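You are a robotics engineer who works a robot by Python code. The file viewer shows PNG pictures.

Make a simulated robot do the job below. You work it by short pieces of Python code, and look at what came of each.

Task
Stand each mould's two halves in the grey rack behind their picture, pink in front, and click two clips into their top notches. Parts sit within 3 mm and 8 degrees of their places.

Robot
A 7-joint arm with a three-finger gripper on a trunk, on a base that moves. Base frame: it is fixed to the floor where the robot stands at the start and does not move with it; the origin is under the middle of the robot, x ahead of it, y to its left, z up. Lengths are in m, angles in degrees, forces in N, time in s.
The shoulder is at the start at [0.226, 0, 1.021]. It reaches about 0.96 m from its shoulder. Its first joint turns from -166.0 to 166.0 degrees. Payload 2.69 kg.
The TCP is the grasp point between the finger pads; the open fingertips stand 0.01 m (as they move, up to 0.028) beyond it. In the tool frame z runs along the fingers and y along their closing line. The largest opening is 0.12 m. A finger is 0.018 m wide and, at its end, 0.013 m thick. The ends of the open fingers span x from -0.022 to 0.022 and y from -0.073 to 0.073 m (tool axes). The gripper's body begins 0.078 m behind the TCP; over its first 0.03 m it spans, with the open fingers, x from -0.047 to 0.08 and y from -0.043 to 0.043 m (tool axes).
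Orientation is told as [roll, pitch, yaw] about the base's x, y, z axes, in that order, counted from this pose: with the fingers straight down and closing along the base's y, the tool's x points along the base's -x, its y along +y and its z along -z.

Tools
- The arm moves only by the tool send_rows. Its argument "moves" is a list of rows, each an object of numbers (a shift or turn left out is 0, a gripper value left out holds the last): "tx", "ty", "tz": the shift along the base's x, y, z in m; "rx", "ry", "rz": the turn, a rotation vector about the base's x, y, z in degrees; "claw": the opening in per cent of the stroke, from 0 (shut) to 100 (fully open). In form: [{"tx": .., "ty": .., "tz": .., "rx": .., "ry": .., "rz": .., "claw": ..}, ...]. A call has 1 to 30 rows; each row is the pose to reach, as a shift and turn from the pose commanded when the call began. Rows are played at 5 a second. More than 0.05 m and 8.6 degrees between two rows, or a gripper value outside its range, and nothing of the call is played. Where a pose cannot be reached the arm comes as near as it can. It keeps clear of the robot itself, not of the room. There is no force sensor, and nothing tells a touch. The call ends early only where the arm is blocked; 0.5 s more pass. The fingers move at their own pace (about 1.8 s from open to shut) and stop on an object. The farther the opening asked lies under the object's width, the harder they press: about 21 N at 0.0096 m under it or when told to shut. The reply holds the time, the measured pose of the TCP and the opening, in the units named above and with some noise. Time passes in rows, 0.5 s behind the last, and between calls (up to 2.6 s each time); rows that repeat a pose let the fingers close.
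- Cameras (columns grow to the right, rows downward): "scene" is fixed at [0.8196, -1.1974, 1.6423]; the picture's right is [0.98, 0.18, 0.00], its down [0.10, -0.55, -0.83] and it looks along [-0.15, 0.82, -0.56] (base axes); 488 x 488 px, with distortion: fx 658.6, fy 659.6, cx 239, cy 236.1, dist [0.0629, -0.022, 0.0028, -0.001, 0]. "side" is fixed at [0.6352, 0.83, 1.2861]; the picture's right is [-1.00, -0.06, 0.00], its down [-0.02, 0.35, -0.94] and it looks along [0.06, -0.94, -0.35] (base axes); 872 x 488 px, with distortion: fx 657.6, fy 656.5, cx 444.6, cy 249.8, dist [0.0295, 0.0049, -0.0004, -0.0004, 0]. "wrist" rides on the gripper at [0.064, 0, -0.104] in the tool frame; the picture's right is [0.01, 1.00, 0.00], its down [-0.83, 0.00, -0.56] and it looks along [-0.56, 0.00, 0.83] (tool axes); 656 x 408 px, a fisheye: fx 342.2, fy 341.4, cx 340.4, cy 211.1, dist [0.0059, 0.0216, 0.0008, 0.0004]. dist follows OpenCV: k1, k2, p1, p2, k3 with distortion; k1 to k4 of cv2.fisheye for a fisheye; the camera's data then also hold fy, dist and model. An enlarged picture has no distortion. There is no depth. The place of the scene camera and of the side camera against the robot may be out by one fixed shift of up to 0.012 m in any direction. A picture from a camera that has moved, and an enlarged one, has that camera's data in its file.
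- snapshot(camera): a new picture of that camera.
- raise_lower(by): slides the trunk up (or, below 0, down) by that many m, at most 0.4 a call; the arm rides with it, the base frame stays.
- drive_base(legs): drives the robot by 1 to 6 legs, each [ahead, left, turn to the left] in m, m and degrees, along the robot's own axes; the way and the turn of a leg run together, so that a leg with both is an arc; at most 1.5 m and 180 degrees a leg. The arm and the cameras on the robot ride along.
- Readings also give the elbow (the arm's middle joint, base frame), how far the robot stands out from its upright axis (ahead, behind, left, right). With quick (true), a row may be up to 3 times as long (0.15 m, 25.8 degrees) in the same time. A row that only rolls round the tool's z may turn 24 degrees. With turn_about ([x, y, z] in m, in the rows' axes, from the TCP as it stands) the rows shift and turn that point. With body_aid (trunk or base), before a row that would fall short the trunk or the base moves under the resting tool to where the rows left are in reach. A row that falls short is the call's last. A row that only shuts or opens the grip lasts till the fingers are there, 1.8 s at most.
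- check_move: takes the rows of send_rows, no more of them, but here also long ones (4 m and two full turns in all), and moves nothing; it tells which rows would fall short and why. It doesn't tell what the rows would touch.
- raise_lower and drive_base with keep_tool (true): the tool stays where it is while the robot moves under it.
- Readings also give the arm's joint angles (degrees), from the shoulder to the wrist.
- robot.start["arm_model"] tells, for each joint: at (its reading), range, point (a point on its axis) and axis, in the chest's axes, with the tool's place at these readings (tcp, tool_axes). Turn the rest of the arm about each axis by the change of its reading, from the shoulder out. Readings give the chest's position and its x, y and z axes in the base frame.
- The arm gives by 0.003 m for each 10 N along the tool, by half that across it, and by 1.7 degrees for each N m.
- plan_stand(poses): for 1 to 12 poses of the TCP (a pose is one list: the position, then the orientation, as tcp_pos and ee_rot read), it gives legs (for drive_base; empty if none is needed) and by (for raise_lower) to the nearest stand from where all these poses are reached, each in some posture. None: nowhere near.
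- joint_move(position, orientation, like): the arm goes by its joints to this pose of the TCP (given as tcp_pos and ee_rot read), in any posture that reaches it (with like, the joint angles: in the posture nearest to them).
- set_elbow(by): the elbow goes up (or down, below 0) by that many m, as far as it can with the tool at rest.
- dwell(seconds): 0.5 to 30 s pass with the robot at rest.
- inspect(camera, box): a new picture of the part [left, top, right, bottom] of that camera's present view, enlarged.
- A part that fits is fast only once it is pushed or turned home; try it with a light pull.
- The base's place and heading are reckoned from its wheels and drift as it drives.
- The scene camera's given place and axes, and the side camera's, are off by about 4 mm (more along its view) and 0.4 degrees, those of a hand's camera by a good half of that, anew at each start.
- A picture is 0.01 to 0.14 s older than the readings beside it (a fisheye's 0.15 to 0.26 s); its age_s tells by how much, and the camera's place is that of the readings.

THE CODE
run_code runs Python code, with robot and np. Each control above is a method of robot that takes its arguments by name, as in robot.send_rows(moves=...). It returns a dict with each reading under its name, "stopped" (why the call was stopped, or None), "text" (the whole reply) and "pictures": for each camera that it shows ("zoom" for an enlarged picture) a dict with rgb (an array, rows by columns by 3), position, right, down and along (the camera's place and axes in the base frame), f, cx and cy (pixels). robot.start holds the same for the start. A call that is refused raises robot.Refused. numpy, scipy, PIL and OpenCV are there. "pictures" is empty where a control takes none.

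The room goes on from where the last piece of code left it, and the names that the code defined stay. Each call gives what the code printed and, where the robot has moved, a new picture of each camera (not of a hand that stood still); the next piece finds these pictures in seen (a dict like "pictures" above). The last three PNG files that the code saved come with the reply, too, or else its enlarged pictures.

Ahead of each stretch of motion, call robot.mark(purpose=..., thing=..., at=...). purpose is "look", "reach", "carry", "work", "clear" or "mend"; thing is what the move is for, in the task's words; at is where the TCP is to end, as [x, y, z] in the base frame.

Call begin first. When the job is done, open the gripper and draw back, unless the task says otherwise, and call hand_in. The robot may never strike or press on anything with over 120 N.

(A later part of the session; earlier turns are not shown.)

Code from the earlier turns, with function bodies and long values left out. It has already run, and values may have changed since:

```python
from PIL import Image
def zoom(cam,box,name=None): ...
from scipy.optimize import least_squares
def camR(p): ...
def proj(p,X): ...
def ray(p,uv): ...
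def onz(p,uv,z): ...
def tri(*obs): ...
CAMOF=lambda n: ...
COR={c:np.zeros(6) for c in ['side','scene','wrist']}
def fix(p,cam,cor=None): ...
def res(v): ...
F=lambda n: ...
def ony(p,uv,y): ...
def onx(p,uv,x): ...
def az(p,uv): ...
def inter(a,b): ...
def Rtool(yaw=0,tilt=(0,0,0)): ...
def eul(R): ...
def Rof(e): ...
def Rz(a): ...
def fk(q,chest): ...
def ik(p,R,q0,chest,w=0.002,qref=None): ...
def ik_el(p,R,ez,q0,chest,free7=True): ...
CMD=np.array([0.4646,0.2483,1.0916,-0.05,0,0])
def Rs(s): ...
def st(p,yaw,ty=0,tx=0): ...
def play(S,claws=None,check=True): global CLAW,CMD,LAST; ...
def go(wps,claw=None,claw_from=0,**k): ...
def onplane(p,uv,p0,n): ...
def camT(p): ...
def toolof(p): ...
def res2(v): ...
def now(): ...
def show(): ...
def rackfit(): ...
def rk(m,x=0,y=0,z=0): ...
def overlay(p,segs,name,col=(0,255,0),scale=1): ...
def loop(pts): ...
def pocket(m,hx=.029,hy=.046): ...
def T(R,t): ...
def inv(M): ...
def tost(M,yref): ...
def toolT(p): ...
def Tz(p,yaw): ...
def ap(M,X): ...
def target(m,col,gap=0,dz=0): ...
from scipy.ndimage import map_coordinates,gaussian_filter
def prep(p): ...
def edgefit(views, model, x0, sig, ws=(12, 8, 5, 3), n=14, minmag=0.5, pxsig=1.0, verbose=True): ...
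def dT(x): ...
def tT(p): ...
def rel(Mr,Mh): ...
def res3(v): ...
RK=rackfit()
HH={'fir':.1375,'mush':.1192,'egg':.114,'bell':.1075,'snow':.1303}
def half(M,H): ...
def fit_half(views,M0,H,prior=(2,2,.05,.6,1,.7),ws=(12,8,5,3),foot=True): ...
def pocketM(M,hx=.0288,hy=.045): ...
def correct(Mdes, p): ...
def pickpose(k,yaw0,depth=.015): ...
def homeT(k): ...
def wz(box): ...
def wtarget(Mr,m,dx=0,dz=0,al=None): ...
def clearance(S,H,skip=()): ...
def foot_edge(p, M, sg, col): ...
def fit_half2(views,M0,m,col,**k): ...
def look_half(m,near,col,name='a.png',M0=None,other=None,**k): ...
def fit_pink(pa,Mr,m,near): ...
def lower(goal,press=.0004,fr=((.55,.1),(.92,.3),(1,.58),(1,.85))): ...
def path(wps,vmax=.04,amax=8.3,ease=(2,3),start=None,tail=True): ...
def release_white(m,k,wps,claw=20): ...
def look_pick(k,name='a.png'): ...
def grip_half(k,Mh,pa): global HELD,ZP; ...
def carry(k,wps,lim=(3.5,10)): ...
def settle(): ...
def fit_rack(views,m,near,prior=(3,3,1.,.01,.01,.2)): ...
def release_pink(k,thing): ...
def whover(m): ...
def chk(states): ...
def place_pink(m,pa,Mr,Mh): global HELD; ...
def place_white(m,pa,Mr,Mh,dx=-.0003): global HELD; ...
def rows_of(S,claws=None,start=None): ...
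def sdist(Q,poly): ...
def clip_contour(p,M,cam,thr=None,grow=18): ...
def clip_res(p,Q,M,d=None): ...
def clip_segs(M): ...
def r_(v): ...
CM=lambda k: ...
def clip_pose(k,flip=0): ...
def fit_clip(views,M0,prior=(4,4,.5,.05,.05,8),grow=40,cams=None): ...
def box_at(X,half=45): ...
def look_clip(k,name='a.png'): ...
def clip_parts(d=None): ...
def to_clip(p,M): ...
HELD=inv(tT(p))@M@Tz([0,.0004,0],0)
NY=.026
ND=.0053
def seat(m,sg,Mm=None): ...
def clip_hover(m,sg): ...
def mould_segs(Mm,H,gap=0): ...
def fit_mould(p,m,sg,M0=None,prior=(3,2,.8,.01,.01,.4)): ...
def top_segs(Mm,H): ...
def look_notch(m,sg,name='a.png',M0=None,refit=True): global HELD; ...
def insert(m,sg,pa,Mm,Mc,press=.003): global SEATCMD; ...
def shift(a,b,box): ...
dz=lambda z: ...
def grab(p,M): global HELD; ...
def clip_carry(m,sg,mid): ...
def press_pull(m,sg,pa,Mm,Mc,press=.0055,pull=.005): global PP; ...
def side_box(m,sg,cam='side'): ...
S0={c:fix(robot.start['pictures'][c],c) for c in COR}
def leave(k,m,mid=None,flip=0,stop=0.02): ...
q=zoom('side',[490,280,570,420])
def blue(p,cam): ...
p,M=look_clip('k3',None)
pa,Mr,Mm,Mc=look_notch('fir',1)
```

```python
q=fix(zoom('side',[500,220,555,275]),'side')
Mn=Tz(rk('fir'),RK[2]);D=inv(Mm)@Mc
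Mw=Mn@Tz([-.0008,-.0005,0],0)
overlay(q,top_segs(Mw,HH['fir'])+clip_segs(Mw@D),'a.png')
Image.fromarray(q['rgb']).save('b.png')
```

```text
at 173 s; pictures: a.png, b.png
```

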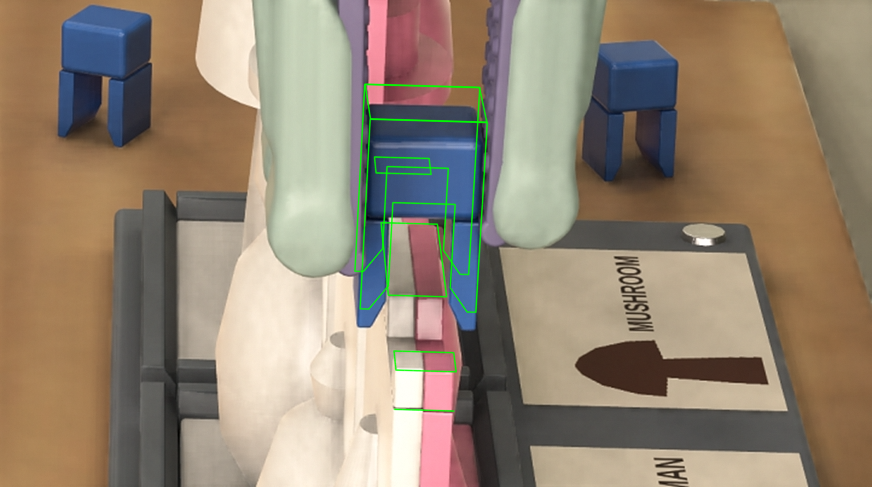

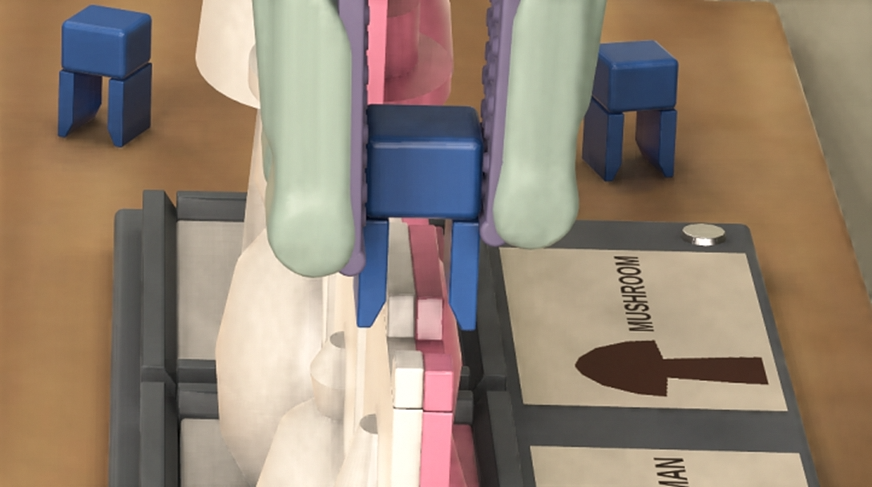

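```python
def fit_clip(views,M0,prior=(4,4,.5,.05,.05,8),grow=40,cams=None):
    M=M0;xt=np.zeros(7);pr=np.r_[np.array(prior,float),2.]
    for gr,fs in((grow,6),(12,2)):
        Qs=[clip_contour(p,M,'wrist' if cams is None else cams[i],grow=gr) for i,p in enumerate(views)]
        def f(x):
            e=np.concatenate([clip_res(p,Q,M0@dT(x))-x[6] for p,Q in zip(views,Qs)])/fs
            return np.r_[np.sign(e)*np.sqrt(np.log1p(e*e))*.2,x/pr]
        xt=least_squares(f,xt,x_scale=pr).x;M=M0@dT(xt)
    e=np.concatenate([clip_res(p,Q,M) for p,Q in zip(views,Qs)])-xt[6]
    print('  clip',np.round(xt,2),'n',len(e),'med',np.round(np.median(np.abs(e)),2));return M
H0=T(np.array([[0,1,0],[1,0,0],[0,0,-1.]]),[0,-.0004,.0123])
def grab(p,M):
    global HELD
    g=to_clip(p,M);go([g],vmax=.025,ease=(0,1));r=play([CMD],[0])
    assert .0145<r['finger_gap']<.0175,r['finger_gap']
    HELD=H0.copy()
def look_notch(m,sg,name='a.png',M0=None,side=True):
    global HELD
    pa=wz([290,40 if sg<0 else 75,390,200 if sg<0 else 260]);pb=wz([190,10,340,200])
    Mr=fit_rack([pb],m,1)
    Mm=fit_mould(pa,m,sg,Mr if M0 is None else M0)
    Mc=fit_clip([pa],tT(pa)@H0,prior=(1,2,.4,.7,.3,.5),grow=30)
    HELD=inv(tT(pa))@Mc
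    print('mould in pocket',rel(Mr,Mm),'| clip from seat',rel(seat(m,sg,Mm),Mc),'| held',HELD[:3,3]*1000)
    overlay(pa,top_segs(Mm,HH[m])+clip_segs(Mc),'t1.png')
    e=rel(Mr,Mm);Mw=Tz(rk(m,e[0]/1000,e[1]/2000),RK[2])
    u,v=proj(S0['side'],rk(m,0,sg*NY,HH[m]+.015))[0];q=fix(zoom('side',[int(u-25),int(v-25),int(u+25),int(v+25)]),'side')
    overlay(q,top_segs(Mw,HH[m])+clip_segs(Mw@inv(Mm)@Mc),'t2.png')
    a=np.array(Image.open('t1.png'))[:,170:490];b=np.array(Image.open('t2.png').crop((256,0,616,487)).resize((485,656)))
    import os;os.remove('t1.png');os.remove('t2.png')
    Image.fromarray(np.hstack([a,b])).save(name)
    return pa,Mr,Mm,Mc
pa,Mr,Mm,Mc=look_notch('fir',1)
```

```text
fit n 224 inl 224 med 0.25
  rack [-1.38 -0.02 -1.52  0.    0.   -0.04]
  fit n 36 inl 36 med 0.2
  fit n 83 inl 73 med 0.43
  mould [-0.97 -0.   -0.    0.    0.    0.02] [ 0.18 -0.97 -0.47  0.   -0.    0.02]
  clip [-0.11 -1.95  0.14  0.1  -0.04 -0.    2.  ] n 375 med 0.84
mould in pocket [-0.78 -0.97 -0.47  0.   -0.    0.04] | clip from seat [ 0.94  0.09 23.09 -0.02 -0.01  0.34] | held [-1.9546 -0.5146 12.1601]
at 173 s; pictures: a.png
```

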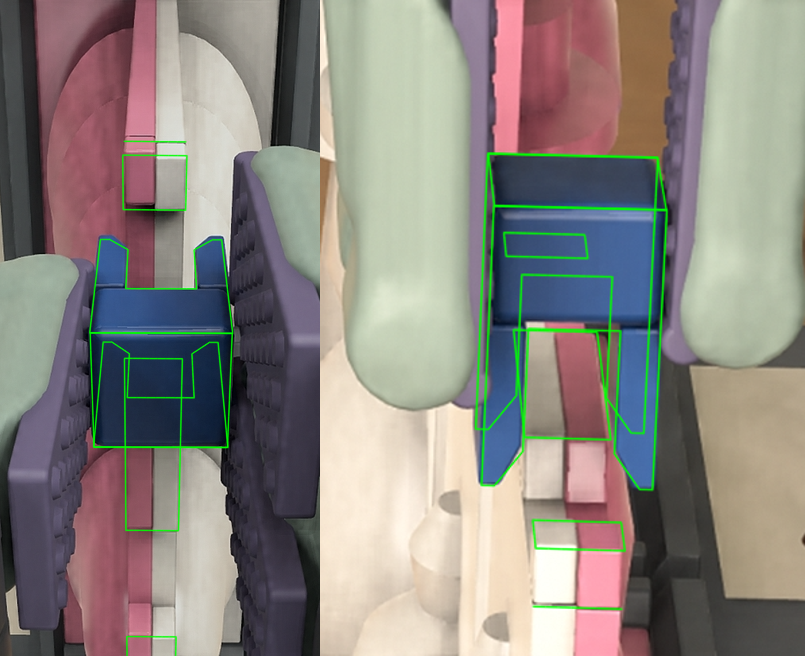

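```python
def press_pull(m,sg,pa,Mm,Mc,press=.0055,pull=.004):
    global PP
    insert(m,sg,pa,Mm,Mc,press=press)
    box=[300,0,380,140] if sg<0 else [300,70,380,215]
    pr=wz(box);sb=side_box(m,sg);qa=zoom('side',sb);cb=side_box(m,sg,'scene');ca=zoom('scene',cb)
    play([dz(-.002),dz(.0015),dz(pull),dz(pull)]);settle()
    pl=wz(box);qb=zoom('side',sb);c2=zoom('scene',cb)
    a=np.hstack([pr['rgb'][:,200:460],pl['rgb'][:,200:460]]);a=np.array(Image.fromarray(a).resize((386,487)))
    Image.fromarray(np.hstack([a,qa['rgb'][:,326:546],qb['rgb'][:,326:546],ca['rgb'][:487,154:334],c2['rgb'][:487,154:334]])).save('b.png')
    PP=(pr,pl,qa,qb,ca,c2)
press_pull('fir',1,pa,Mm@Tz([0,.0003,0],0),Mc)
```

```text
d [-0.0009  0.0002 -0.0229 -0.34    0.      0.    ]
cmd [  0.5778   0.0632   1.0003 -91.1912   0.       0.    ] n 9 | tcp [0.5771, 0.0628, 1.0056] [0.2, -0.1, -91.0] gap 0.0162 q [54.9, 111.7, -54.3, 134.5, -49.7, 97.4, 0.4] elbow [0.5479, -0.2935, 1.1764] trunk [-0.598, 0.015] t 175.3
cmd [  0.5778   0.0632   1.0098 -91.1912   0.       0.    ] n 4 | tcp [0.5777, 0.0636, 1.0102] [0.0, -0.1, -91.0] gap 0.0162 q [54.9, 111.9, -53.8, 134.0, -49.2, 97.8, 0.3] elbow [0.5448, -0.2895, 1.175] trunk [-0.598, 0.015] t 176.4
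at 177 s; pictures: scene, wrist, side, b.png
```

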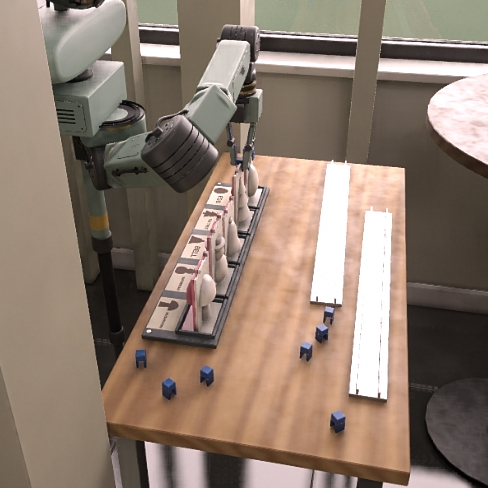

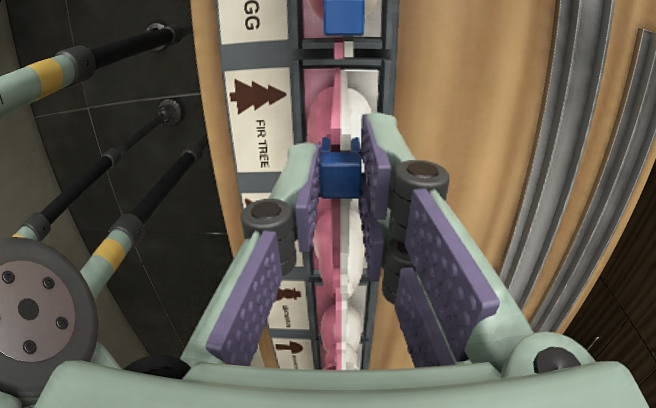

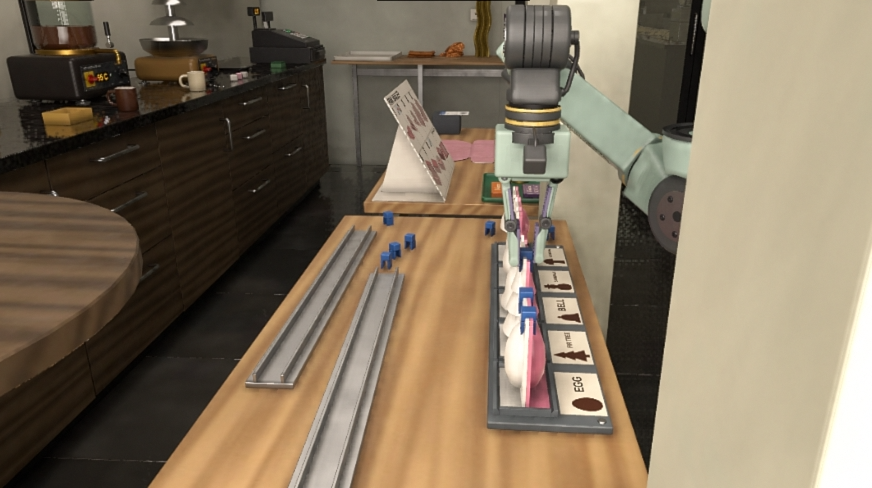

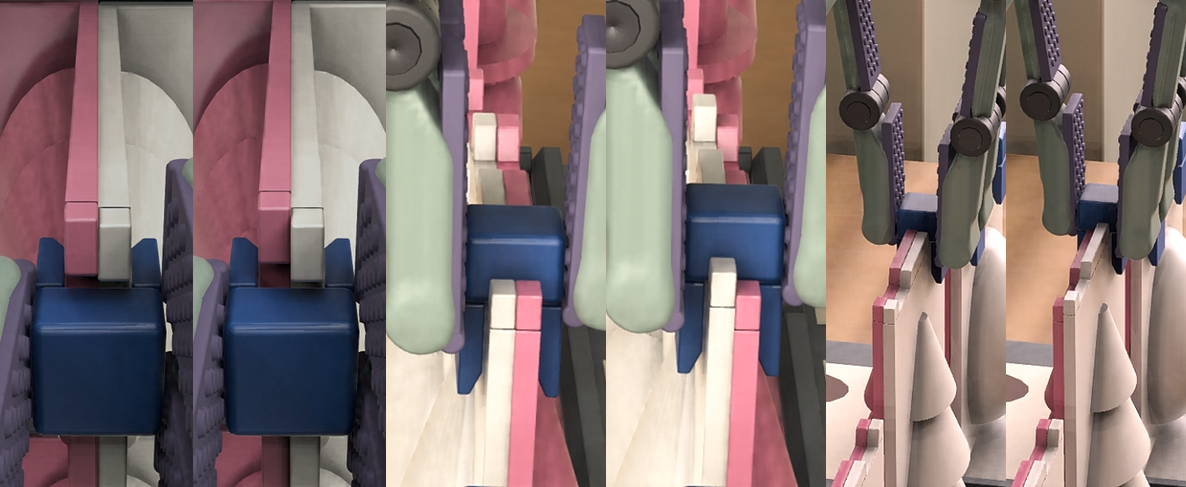

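```python
r=leave('k4','fir',lambda c,g:[st([.635,.03,1.035],-92),st([.775,-.215,.975],-96)])
settle();p,M=look_clip('k4')
```

```text
cmd [  0.5778   0.0632   1.0038 -91.1912   0.       0.    ] n 3 | tcp [0.5774, 0.0636, 1.0069] [0.1, -0.1, -91.0] gap 0.0162 q [54.9, 111.7, -54.3, 134.4, -49.6, 97.4, 0.4] elbow [0.5448, -0.2935, 1.1764] trunk [-0.598, 0.015] t 177.5
cmd [  0.5778   0.0632   1.0038 -91.1912   0.       0.    ] n 1 | tcp [0.5774, 0.0636, 1.0052] [0.1, -0.1, -91.0] gap 0.0292 q [54.9, 111.7, -54.4, 134.6, -49.7, 97.3, 0.4] elbow [0.5492, -0.2922, 1.1757] trunk [-0.598, 0.015] t 178.3
cmd [  0.8007  -0.2536   0.9012 -97.0023   0.       0.    ] n 15 | tcp [0.8009, -0.2545, 0.9024] [-0.1, -0.1, -96.8] gap 0.0292 q [74.9, 101.7, -83.2, 97.8, -77.4, 94.9, -59.1] elbow [0.4592, -0.3692, 1.0989] trunk [-0.598, 0.015] t 181.6
  clip [ 0.21  0.31  0.22  0.   -0.   -1.59  1.8 ] n 589 med 0.8
clip top in tool mm [ 0.2656  0.0145 32.6556] yaw off -2.010000000000005
at 182 s; pictures: scene, wrist, side, a.png
```

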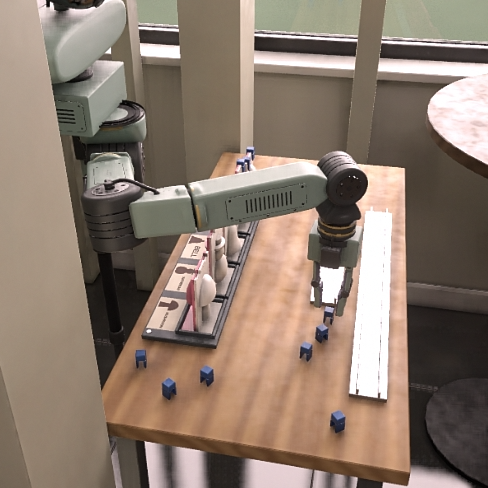

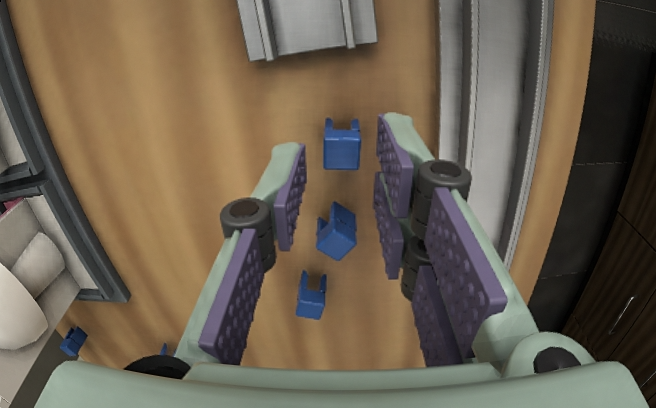

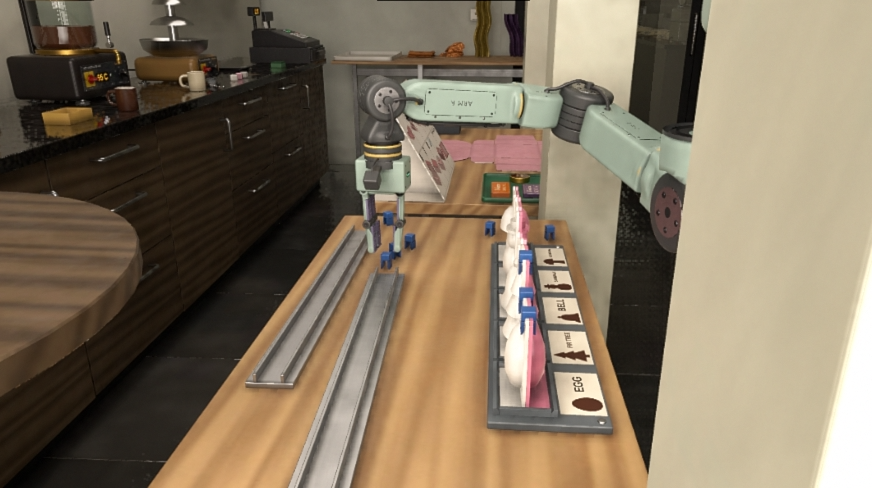

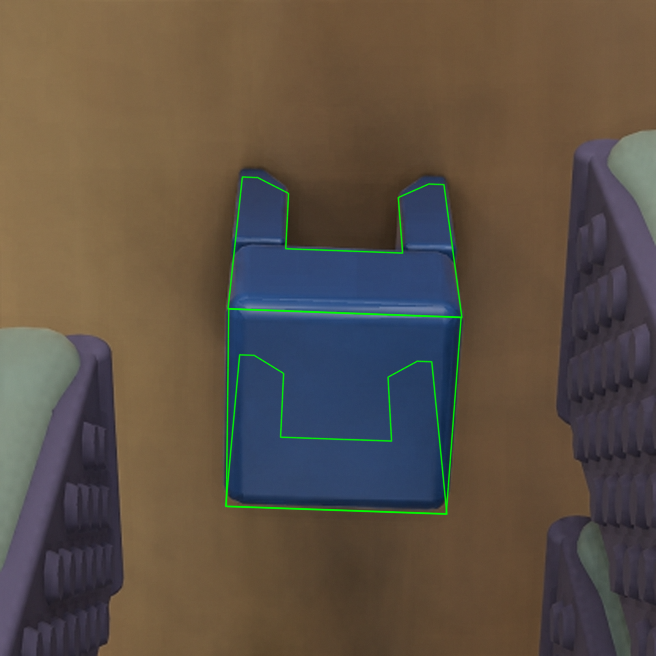

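```python
grab(p,M@Tz([0,.0003,0],0))
clip_carry('fir',-1,lambda c,g:[st([.75,-.18,g[2]-.04],-96),st([.62,g[1]-.025,g[2]+.012],-92)])
pa,Mr,Mm,Mc=look_notch('fir',-1)
```

```text
cmd [  0.8008  -0.253    0.8812 -99.0123   0.       0.    ] n 2 | tcp [0.8004, -0.2555, 0.884] [0.1, 0.0, -98.7] gap 0.0292 q [75.2, 100.5, -84.8, 98.9, -78.8, 93.3, -56.7] elbow [0.4611, -0.3732, 1.0903] trunk [-0.598, 0.015] t 182.7
cmd [  0.8008  -0.253    0.8812 -99.0123   0.       0.    ] n 1 | tcp [0.8004, -0.2555, 0.8839] [0.1, 0.0, -98.9] gap 0.0161 q [75.2, 100.5, -84.8, 98.9, -78.8, 93.3, -56.5] elbow [0.4611, -0.3732, 1.0903] trunk [-0.598, 0.015] t 183.5
cmd [  0.5777   0.0104   1.0321 -90.8512   0.       0.    ] n 14 | tcp [0.5776, 0.0084, 1.0336] [0.0, 0.2, -91.1] gap 0.0161 q [69.6, 114.5, -49.2, 133.3, -44.2, 98.3, -12.4] elbow [0.4716, -0.3329, 1.1914] trunk [-0.598, 0.015] t 186.6
  fit n 126 inl 126 med 0.01
  rack [ 0.14  1.35 -0.59  0.   -0.    0.  ]
  fit n 40 inl 36 med 0.23
  fit n 34 inl 28 med 0.25
  mould [ 2.7   0.    0.    0.    0.   -0.07] [ 0.28 -0.95  0.13  0.   -0.   -0.03]
  clip [-0.1   0.89  0.08  0.16 -0.01  0.04  0.93] n 409 med 0.88
mould in pocket [ 3.01 -0.96  0.13  0.    0.   -0.09] | clip from seat [-4.22  0.67 25.2   0.29 -0.11 -0.  ] | held [ 0.8892 -0.4963 12.2246]
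at 187 s; pictures: scene, wrist, side, a.png
```

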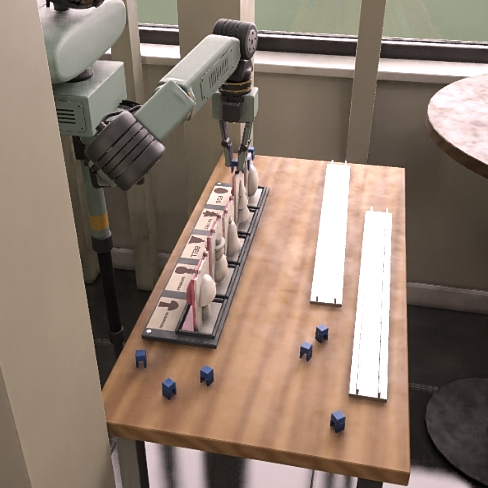

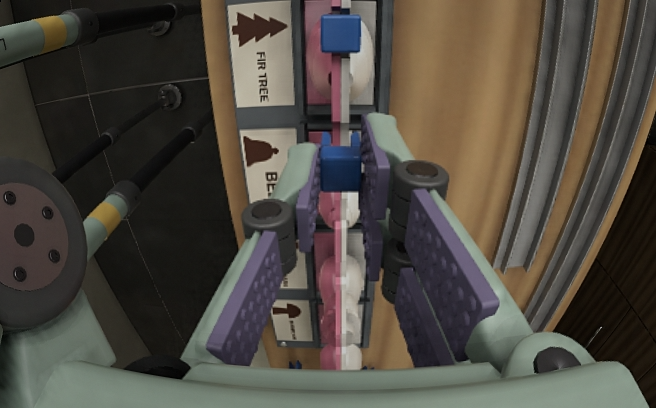

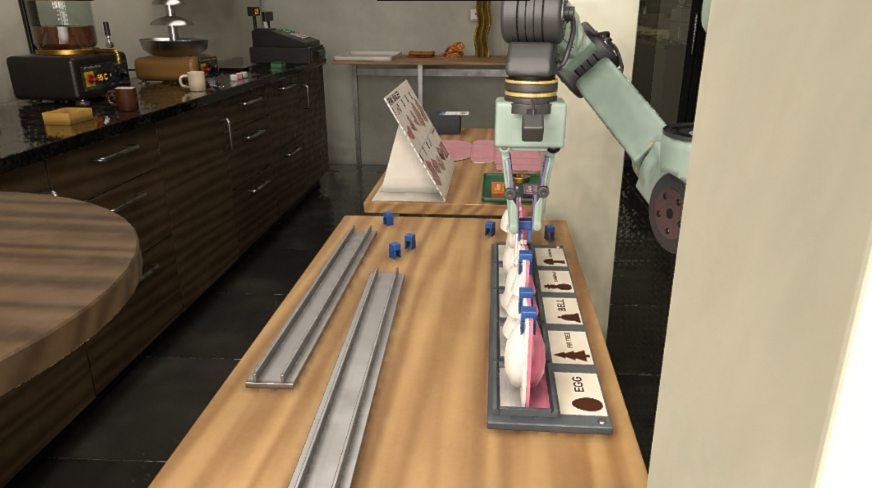

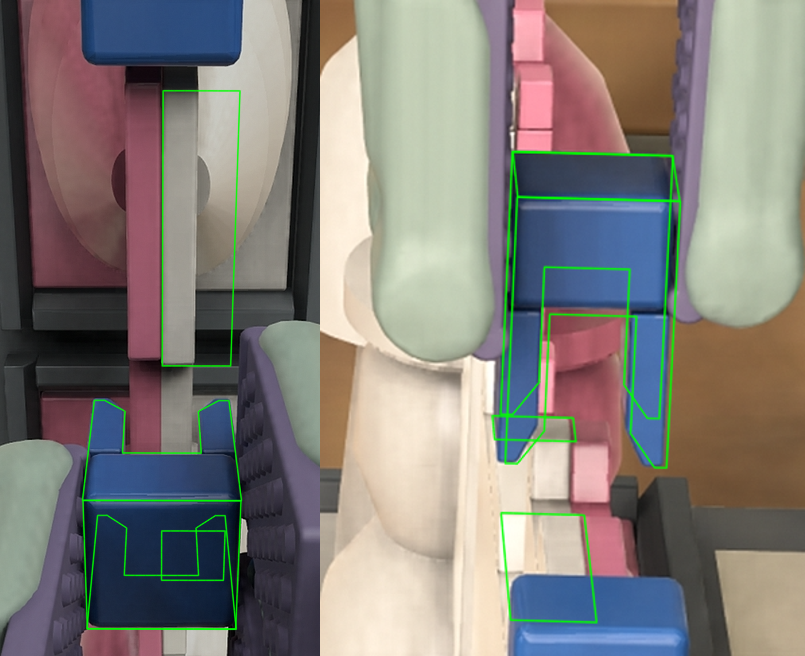

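```python
def parting(p,M,H,sg):
    im=prep(p);xs=np.arange(-.007,.007,.00005);out=[]
    for y,z in([(.042,H),(.039,H),(.031,H-.006),(-.008,H),(-.013,H),(-.025,H-.006),(-.032,H-.006)] if sg>0 else [(.011,H),(.005,H),(0,H),(-.006,H),(-.012,H),(-.021,H-.006)]):
        uv=proj(p,ap(M,[[x,y,z] for x in xs]))
        if uv[:,1].min()<2 or uv[:,1].max()>im.shape[0]-3: continue
        pr=np.stack([map_coordinates(im[...,c],[uv[:,1],uv[:,0]],order=1) for c in range(3)],1)
        pink=(pr[:,0]-pr[:,1])/(pr[:,0]+pr[:,1]+5);bl=(pr[:,2]-pr[:,0])/(pr[:,2]+pr[:,0]+5)
        if (bl[100:180]>.12).mean()>.5: continue
        g=np.convolve(pink,np.r_[-np.ones(20),np.ones(20)]/20,'same');g[:25]=g[-25:]=0;k=np.argmax(g)
        if g[k]>.06: out.append((y,xs[k]))
    out=np.array(out);med=np.median(out[:,1]);out=out[np.abs(out[:,1]-med)<.001]
    return np.median(out[:,1]),len(out)
def fit_mould(p,m,sg,M0=None,prior=(3,2,.8,.01,.01,.4)):
    H=HH[m];h=H-ND;M0=Tz(rk(m),RK[2]) if M0 is None else M0
    dx,n=parting(p,M0,H,sg);back=Tz([0,-sg*NY,-H],0);M1=M0@Tz([dx,sg*NY,H],0)
    def model(x,vi):
        M=M1@dT(x)@back;o=.0041
        cr=[(-.015,H-.0002)]+([(.044,H-.0058),(.0368,H-.0002),(-.0368,H-.0002),(-.044,H-.0003)] if sg>0 else [(.015,H-.0002)])
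        s=[([-.0036,y,z],[-.0006,y,z]) for y,z in cr]+[([.0036,y,z],[.0006,y,z]) for y,z in cr]
        lo=[(.044,.037,H),(.034,.028,h),(-.005,-.015,H),(-.037,-.044,H)] if sg>0 else [(.013,-.002,H),(-.002,-.014,H)]
        s+=[([k*o,a,z],[k*o,b,z]) for a,b,z in lo for k in(-1,1)]
        return [(ap(M,a),ap(M,b)) for a,b in s]
    x2=edgefit([p],model,np.zeros(6),(.4,2,prior[2],.01,.01,.2),ws=(10,7,4,3),n=8);print('  mould',round(dx*1000,2),n,np.round(x2,2))
    return M1@dT(x2)@back
pa,Mr,Mm,Mc=look_notch('fir',-1)
```

```text
fit n 126 inl 126 med 0.01
  rack [ 0.14  1.36 -0.58  0.   -0.    0.  ]
  fit n 54 inl 41 med 0.63
  mould -1.15 6 [-0.13 -0.29 -0.17 -0.   -0.    0.02]
  clip [-0.1   0.88  0.08  0.16 -0.01  0.05  0.93] n 410 med 0.9
mould in pocket [-1.29 -0.29 -0.17 -0.   -0.    0.02] | clip from seat [ 0.03 -0.01 25.48  0.29 -0.11 -0.11] | held [ 0.8801 -0.4989 12.2247]
at 187 s; pictures: a.png
```

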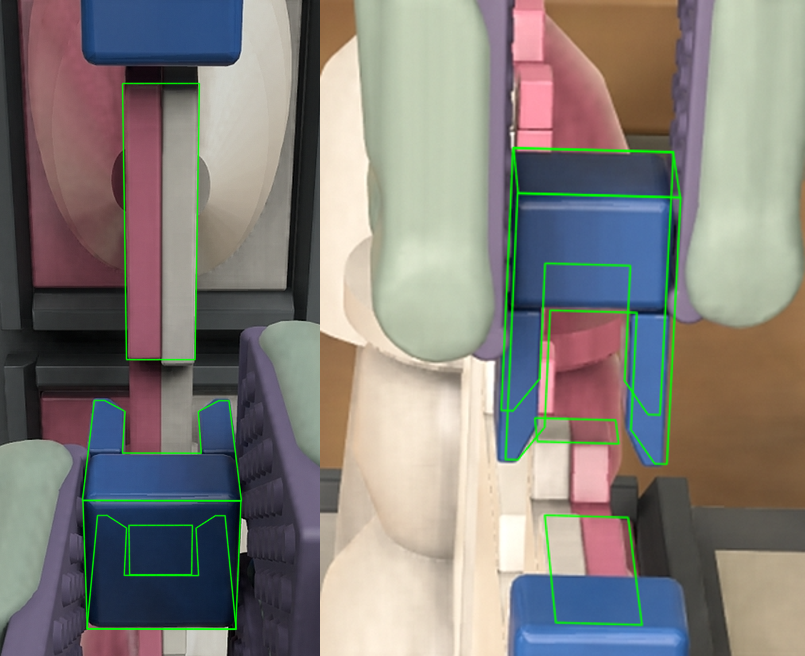

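```python
press_pull('fir',-1,pa,Mm@Tz([0,-.0002,0],0),Mc)
```

```text
d [-0.     -0.0002 -0.0253  0.11    0.      0.    ]
cmd [  0.5776   0.0102   1.0013 -90.7412   0.       0.    ] n 9 | tcp [0.577, 0.0097, 1.0098] [0.1, 0.1, -90.5] gap 0.0161 q [69.4, 113.0, -52.4, 136.4, -47.2, 95.9, -12.1] elbow [0.4749, -0.3321, 1.1813] trunk [-0.598, 0.015] t 189.3
cmd [  0.5776   0.0102   1.0108 -90.7412   0.       0.    ] n 4 | tcp [0.5794, 0.0095, 1.0106] [0.0, 0.0, -90.5] gap 0.0161 q [69.1, 113.3, -52.2, 135.9, -46.9, 96.2, -12.2] elbow [0.4727, -0.3303, 1.183] trunk [-0.598, 0.015] t 190.1
at 191 s; pictures: scene, wrist, side, b.png
```

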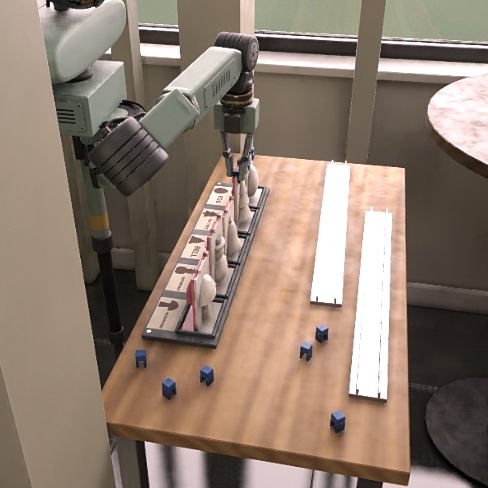

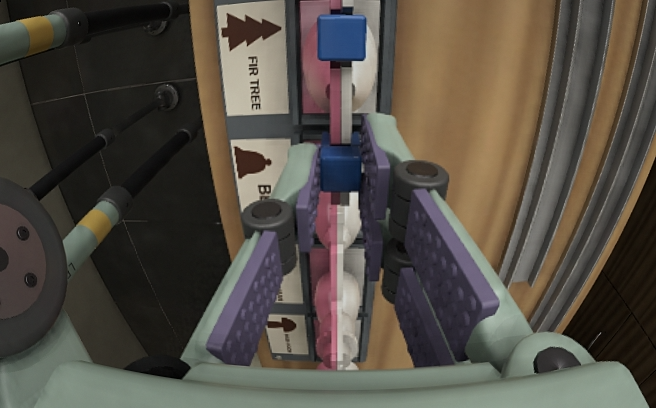

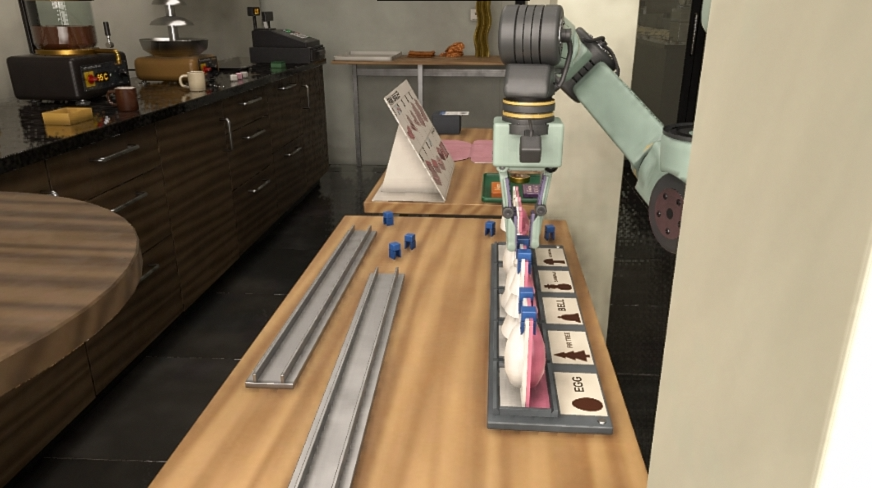

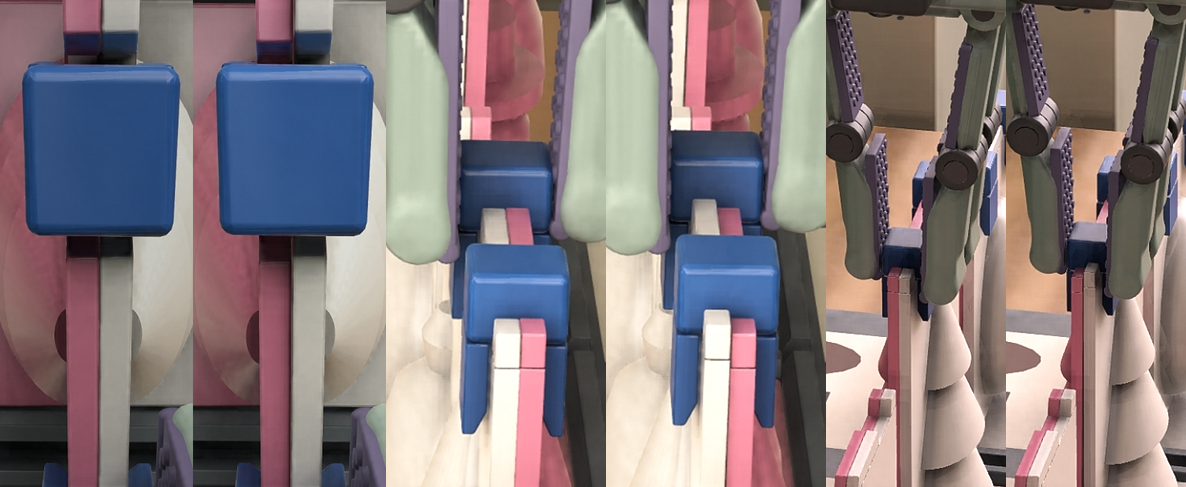

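```python
r=leave('k5','fir',lambda c,g:[st([.635,-.025,1.035],-85),st([.77,-.265,.975],-50)])
settle();p,M=look_clip('k5')
```

```text
cmd [  0.5776   0.0102   1.0048 -90.7412   0.       0.    ] n 3 | tcp [0.5784, 0.0097, 1.0091] [0.1, 0.1, -90.6] gap 0.0161 q [69.2, 113.2, -52.3, 136.4, -47.1, 95.9, -11.9] elbow [0.4756, -0.3328, 1.181] trunk [-0.598, 0.015] t 191.3
cmd [  0.5776   0.0102   1.0048 -90.7412   0.       0.    ] n 1 | tcp [0.5782, 0.0109, 1.0057] [0.1, 0.0, -90.6] gap 0.0289 q [69.2, 113.1, -52.5, 136.8, -47.3, 95.5, -11.6] elbow [0.4756, -0.3328, 1.181] trunk [-0.598, 0.015] t 192.1
cmd [  0.7929  -0.3055   0.9012 -43.7155   0.       0.    ] n 14 | tcp [0.7923, -0.3044, 0.9026] [0.1, -0.1, -43.6] gap 0.0289 q [78.4, 100.8, -82.7, 94.5, -78.6, 96.1, -118.9] elbow [0.4423, -0.3804, 1.0899] trunk [-0.598, 0.015] t 195.4
  clip [-0.34 -1.71  0.21  0.   -0.   -1.2   1.31] n 599 med 0.9
clip top in tool mm [-1.8817 -0.9123 32.2462] yaw off -1.269999999999996
at 196 s; pictures: scene, wrist, side, a.png
```

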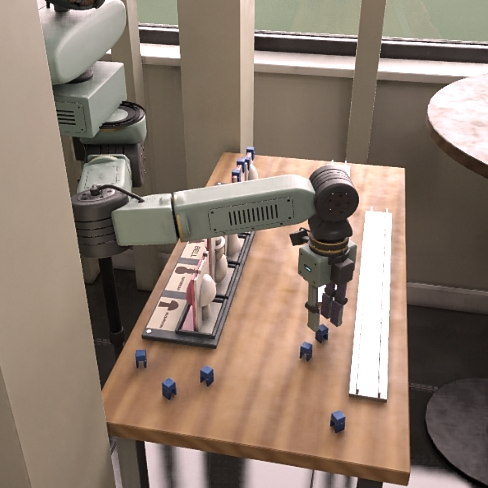

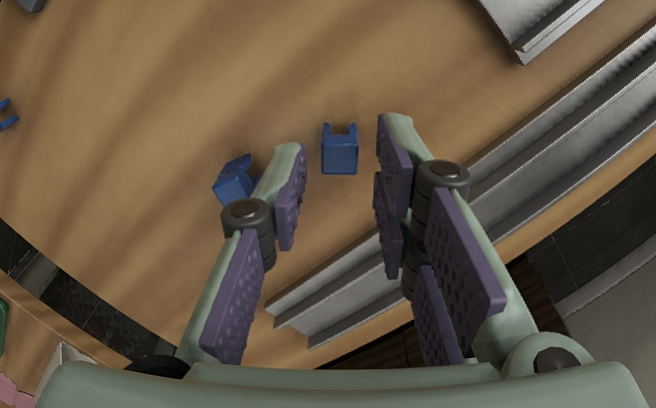

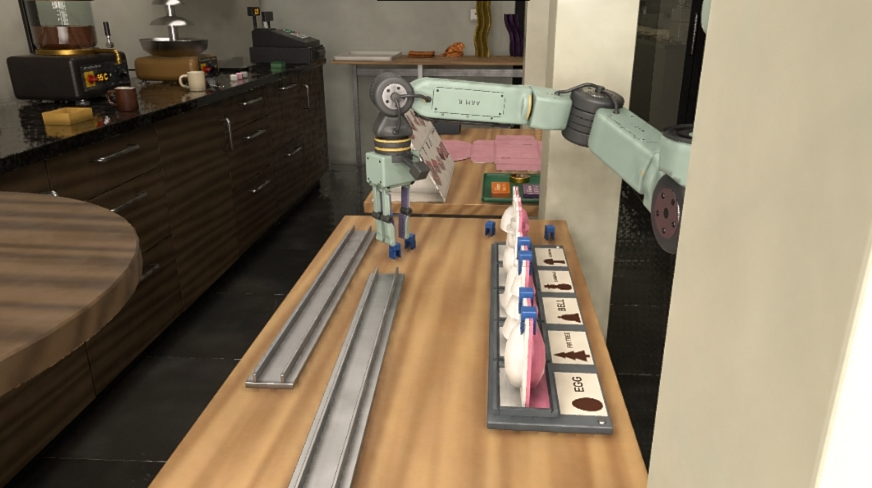

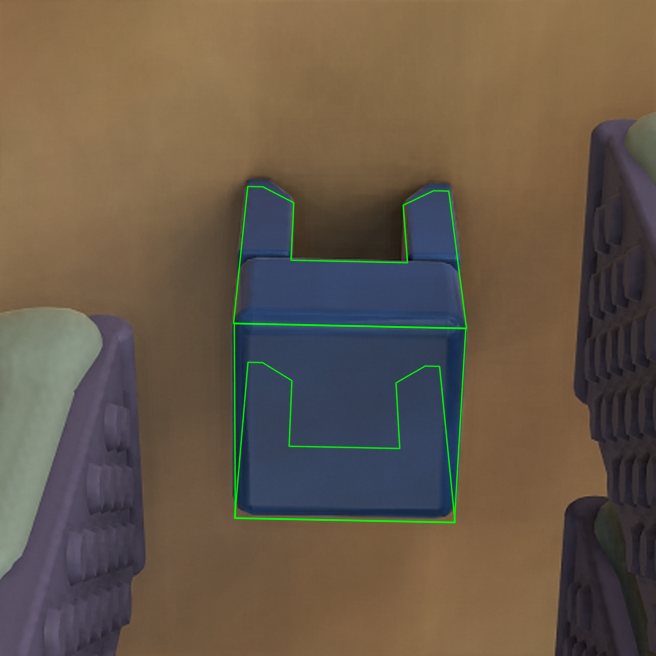

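```python
grab(p,M@Tz([0,.0003,0],0))
clip_carry('bell',1,lambda c,g:[st([.735,-.215,g[2]-.025],-60),st([.625,g[1]-.022,g[2]+.012],-86)])
pa,Mr,Mm,Mc=look_notch('bell',1)
```

```text
cmd [  0.7935  -0.3072   0.8812 -44.9855   0.       0.    ] n 2 | tcp [0.7925, -0.3067, 0.8829] [0.2, -0.1, -44.6] gap 0.0289 q [78.6, 99.4, -84.2, 95.0, -80.0, 94.6, -118.0] elbow [0.4414, -0.3804, 1.0828] trunk [-0.598, 0.015] t 196.6
cmd [  0.7935  -0.3072   0.8812 -44.9855   0.       0.    ] n 1 | tcp [0.7926, -0.3067, 0.8826] [0.1, -0.1, -45.2] gap 0.0165 q [78.6, 99.4, -84.2, 95.0, -80.0, 94.6, -117.5] elbow [0.4414, -0.3804, 1.0828] trunk [-0.598, 0.015] t 197.4
cmd [  0.5768  -0.0493   1.0021 -90.8512   0.       0.    ] n 13 | tcp [0.5767, -0.0494, 1.004] [0.1, 0.1, -90.8] gap 0.0165 q [83.8, 112.6, -51.7, 137.7, -46.8, 95.7, -25.0] elbow [0.3979, -0.3576, 1.176] trunk [-0.598, 0.015] t 200.4
  fit n 216 inl 216 med 0.25
  rack [-0.16  0.35 -1.55  0.    0.   -0.04]
  fit n 119 inl 72 med 0.97
  mould -0.45 7 [-0.05 -0.96 -0.06 -0.    0.    0.04]
  clip [-0.1   0.65  0.06  0.09  0.    0.04  0.82] n 368 med 0.78
mould in pocket [-0.48 -0.96 -0.06 -0.    0.    0.04] | clip from seat [-0.38  1.83 26.02  0.2  -0.05  0.07] | held [ 0.6491 -0.4961 12.2364]
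at 201 s; pictures: scene, wrist, side, a.png
```

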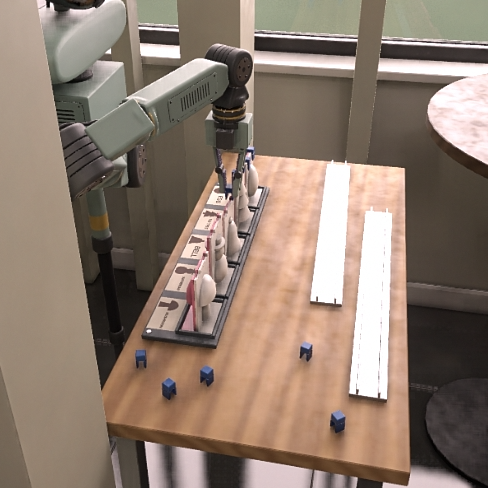

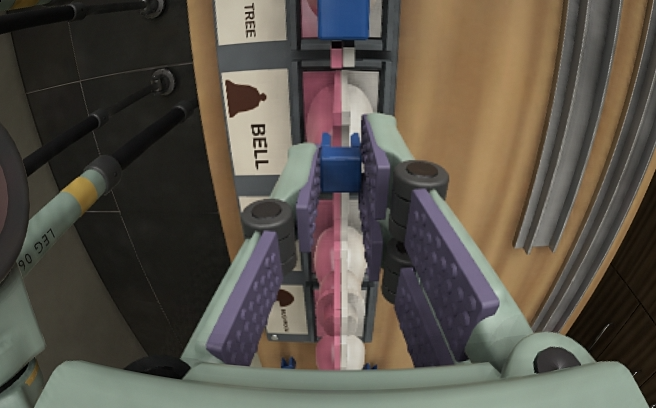

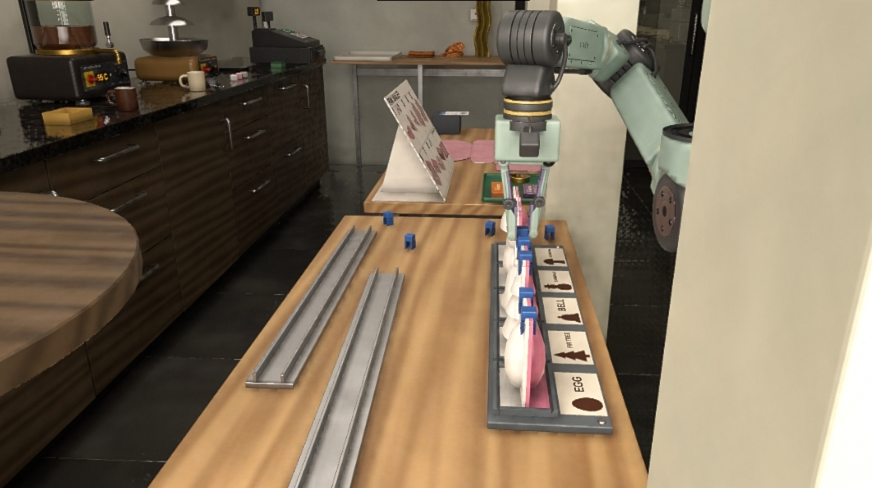

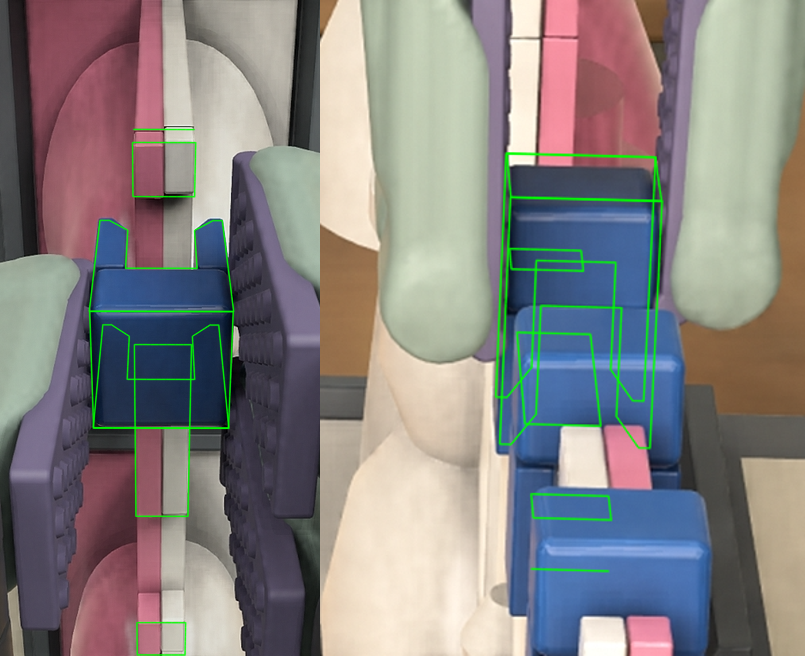

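```python
press_pull('bell',1,pa,Mm@Tz([0,.0002,0],0),Mc@Tz([0,-.0005,-.001],0))
```

```text
d [ 0.0004 -0.0011 -0.0248 -0.07    0.      0.    ]
cmd [  0.5771  -0.0505   0.9717 -90.9212   0.       0.    ] n 9 | tcp [0.5765, -0.0519, 0.9797] [0.2, 0.1, -90.8] gap 0.0165 q [83.9, 111.0, -55.1, 140.6, -50.1, 93.4, -24.6] elbow [0.4029, -0.364, 1.1697] trunk [-0.598, 0.015] t 202.9
cmd [  0.5771  -0.0505   0.9812 -90.9212   0.       0.    ] n 4 | tcp [0.5757, -0.051, 0.9824] [0.1, 0.3, -90.7] gap 0.0165 q [84.0, 111.0, -54.4, 140.1, -49.6, 93.9, -24.8] elbow [0.4001, -0.3624, 1.1678] trunk [-0.598, 0.015] t 203.9
at 204 s; pictures: scene, wrist, side, b.png
```

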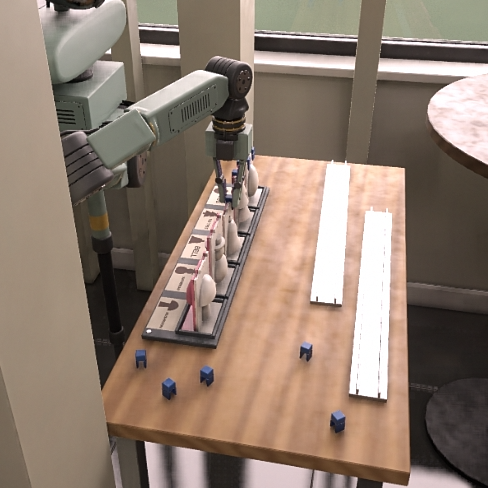

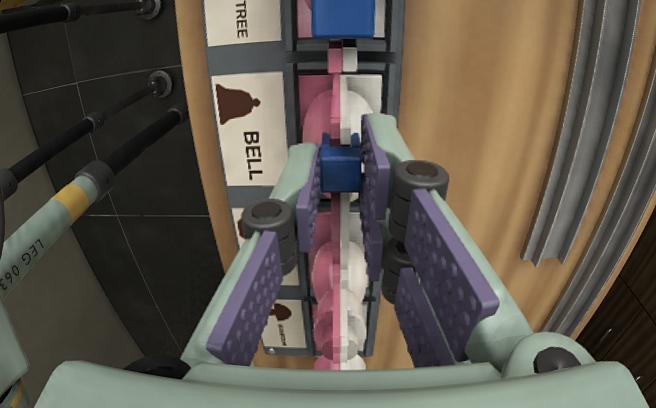

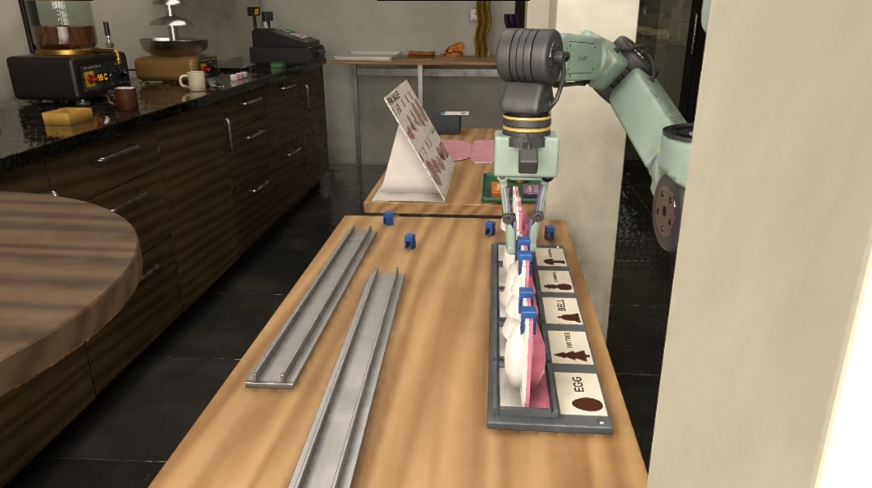

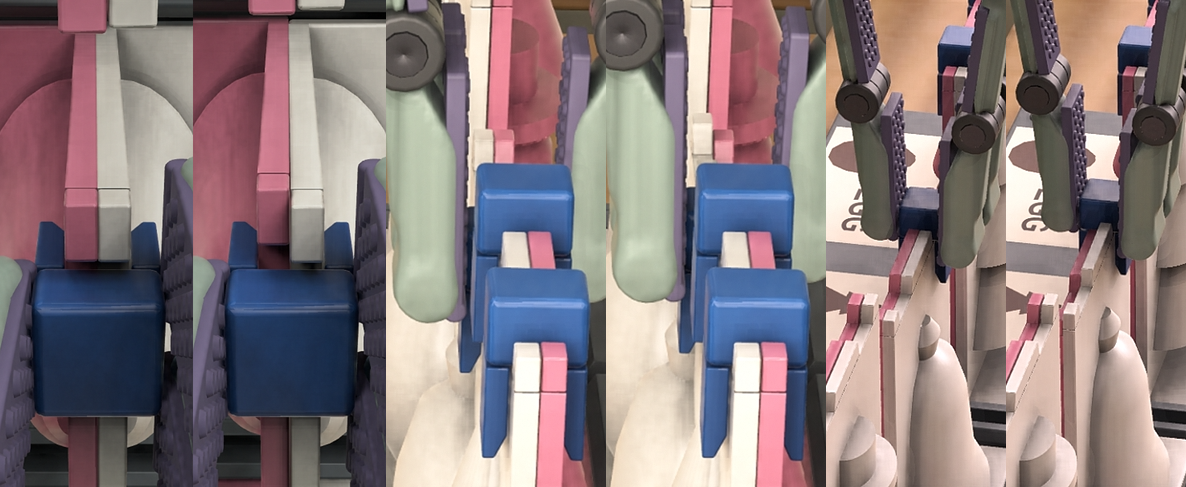

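```python
r=leave('k6','bell',lambda c,g:[st([.64,-.075,1.01],-94),st([.75,-.315,.97],-110)])
settle();p,M=look_clip('k6')
```

```text
cmd [  0.5771  -0.0505   0.9752 -90.9212   0.       0.    ] n 3 | tcp [0.577, -0.0513, 0.9793] [0.1, 0.1, -90.8] gap 0.0165 q [83.8, 111.0, -55.0, 140.5, -50.1, 93.5, -24.5] elbow [0.398, -0.3638, 1.1732] trunk [-0.598, 0.015] t 205.2
cmd [  0.5771  -0.0505   0.9752 -90.9212   0.       0.    ] n 1 | tcp [0.5764, -0.0515, 0.9765] [0.1, 0.1, -90.8] gap 0.0289 q [83.8, 110.9, -55.2, 140.7, -50.3, 93.3, -24.4] elbow [0.4005, -0.3619, 1.1676] trunk [-0.598, 0.015] t 206.2
cmd [   0.77     -0.3559    0.9012 -112.9643    0.        0.    ] n 14 | tcp [0.7726, -0.3581, 0.9027] [-0.1, 0.1, -112.8] gap 0.0289 q [82.9, 99.9, -82.7, 91.8, -79.7, 96.9, -56.9] elbow [0.4134, -0.3886, 1.0902] trunk [-0.598, 0.015] t 209.3
  clip [-0.06  0.32  0.2   0.   -0.    2.18  1.38] n 592 med 0.75
clip top in tool mm [ 0.235  -0.609  32.3614] yaw off 1.9500000000000028
at 210 s; pictures: scene, wrist, side, a.png
```

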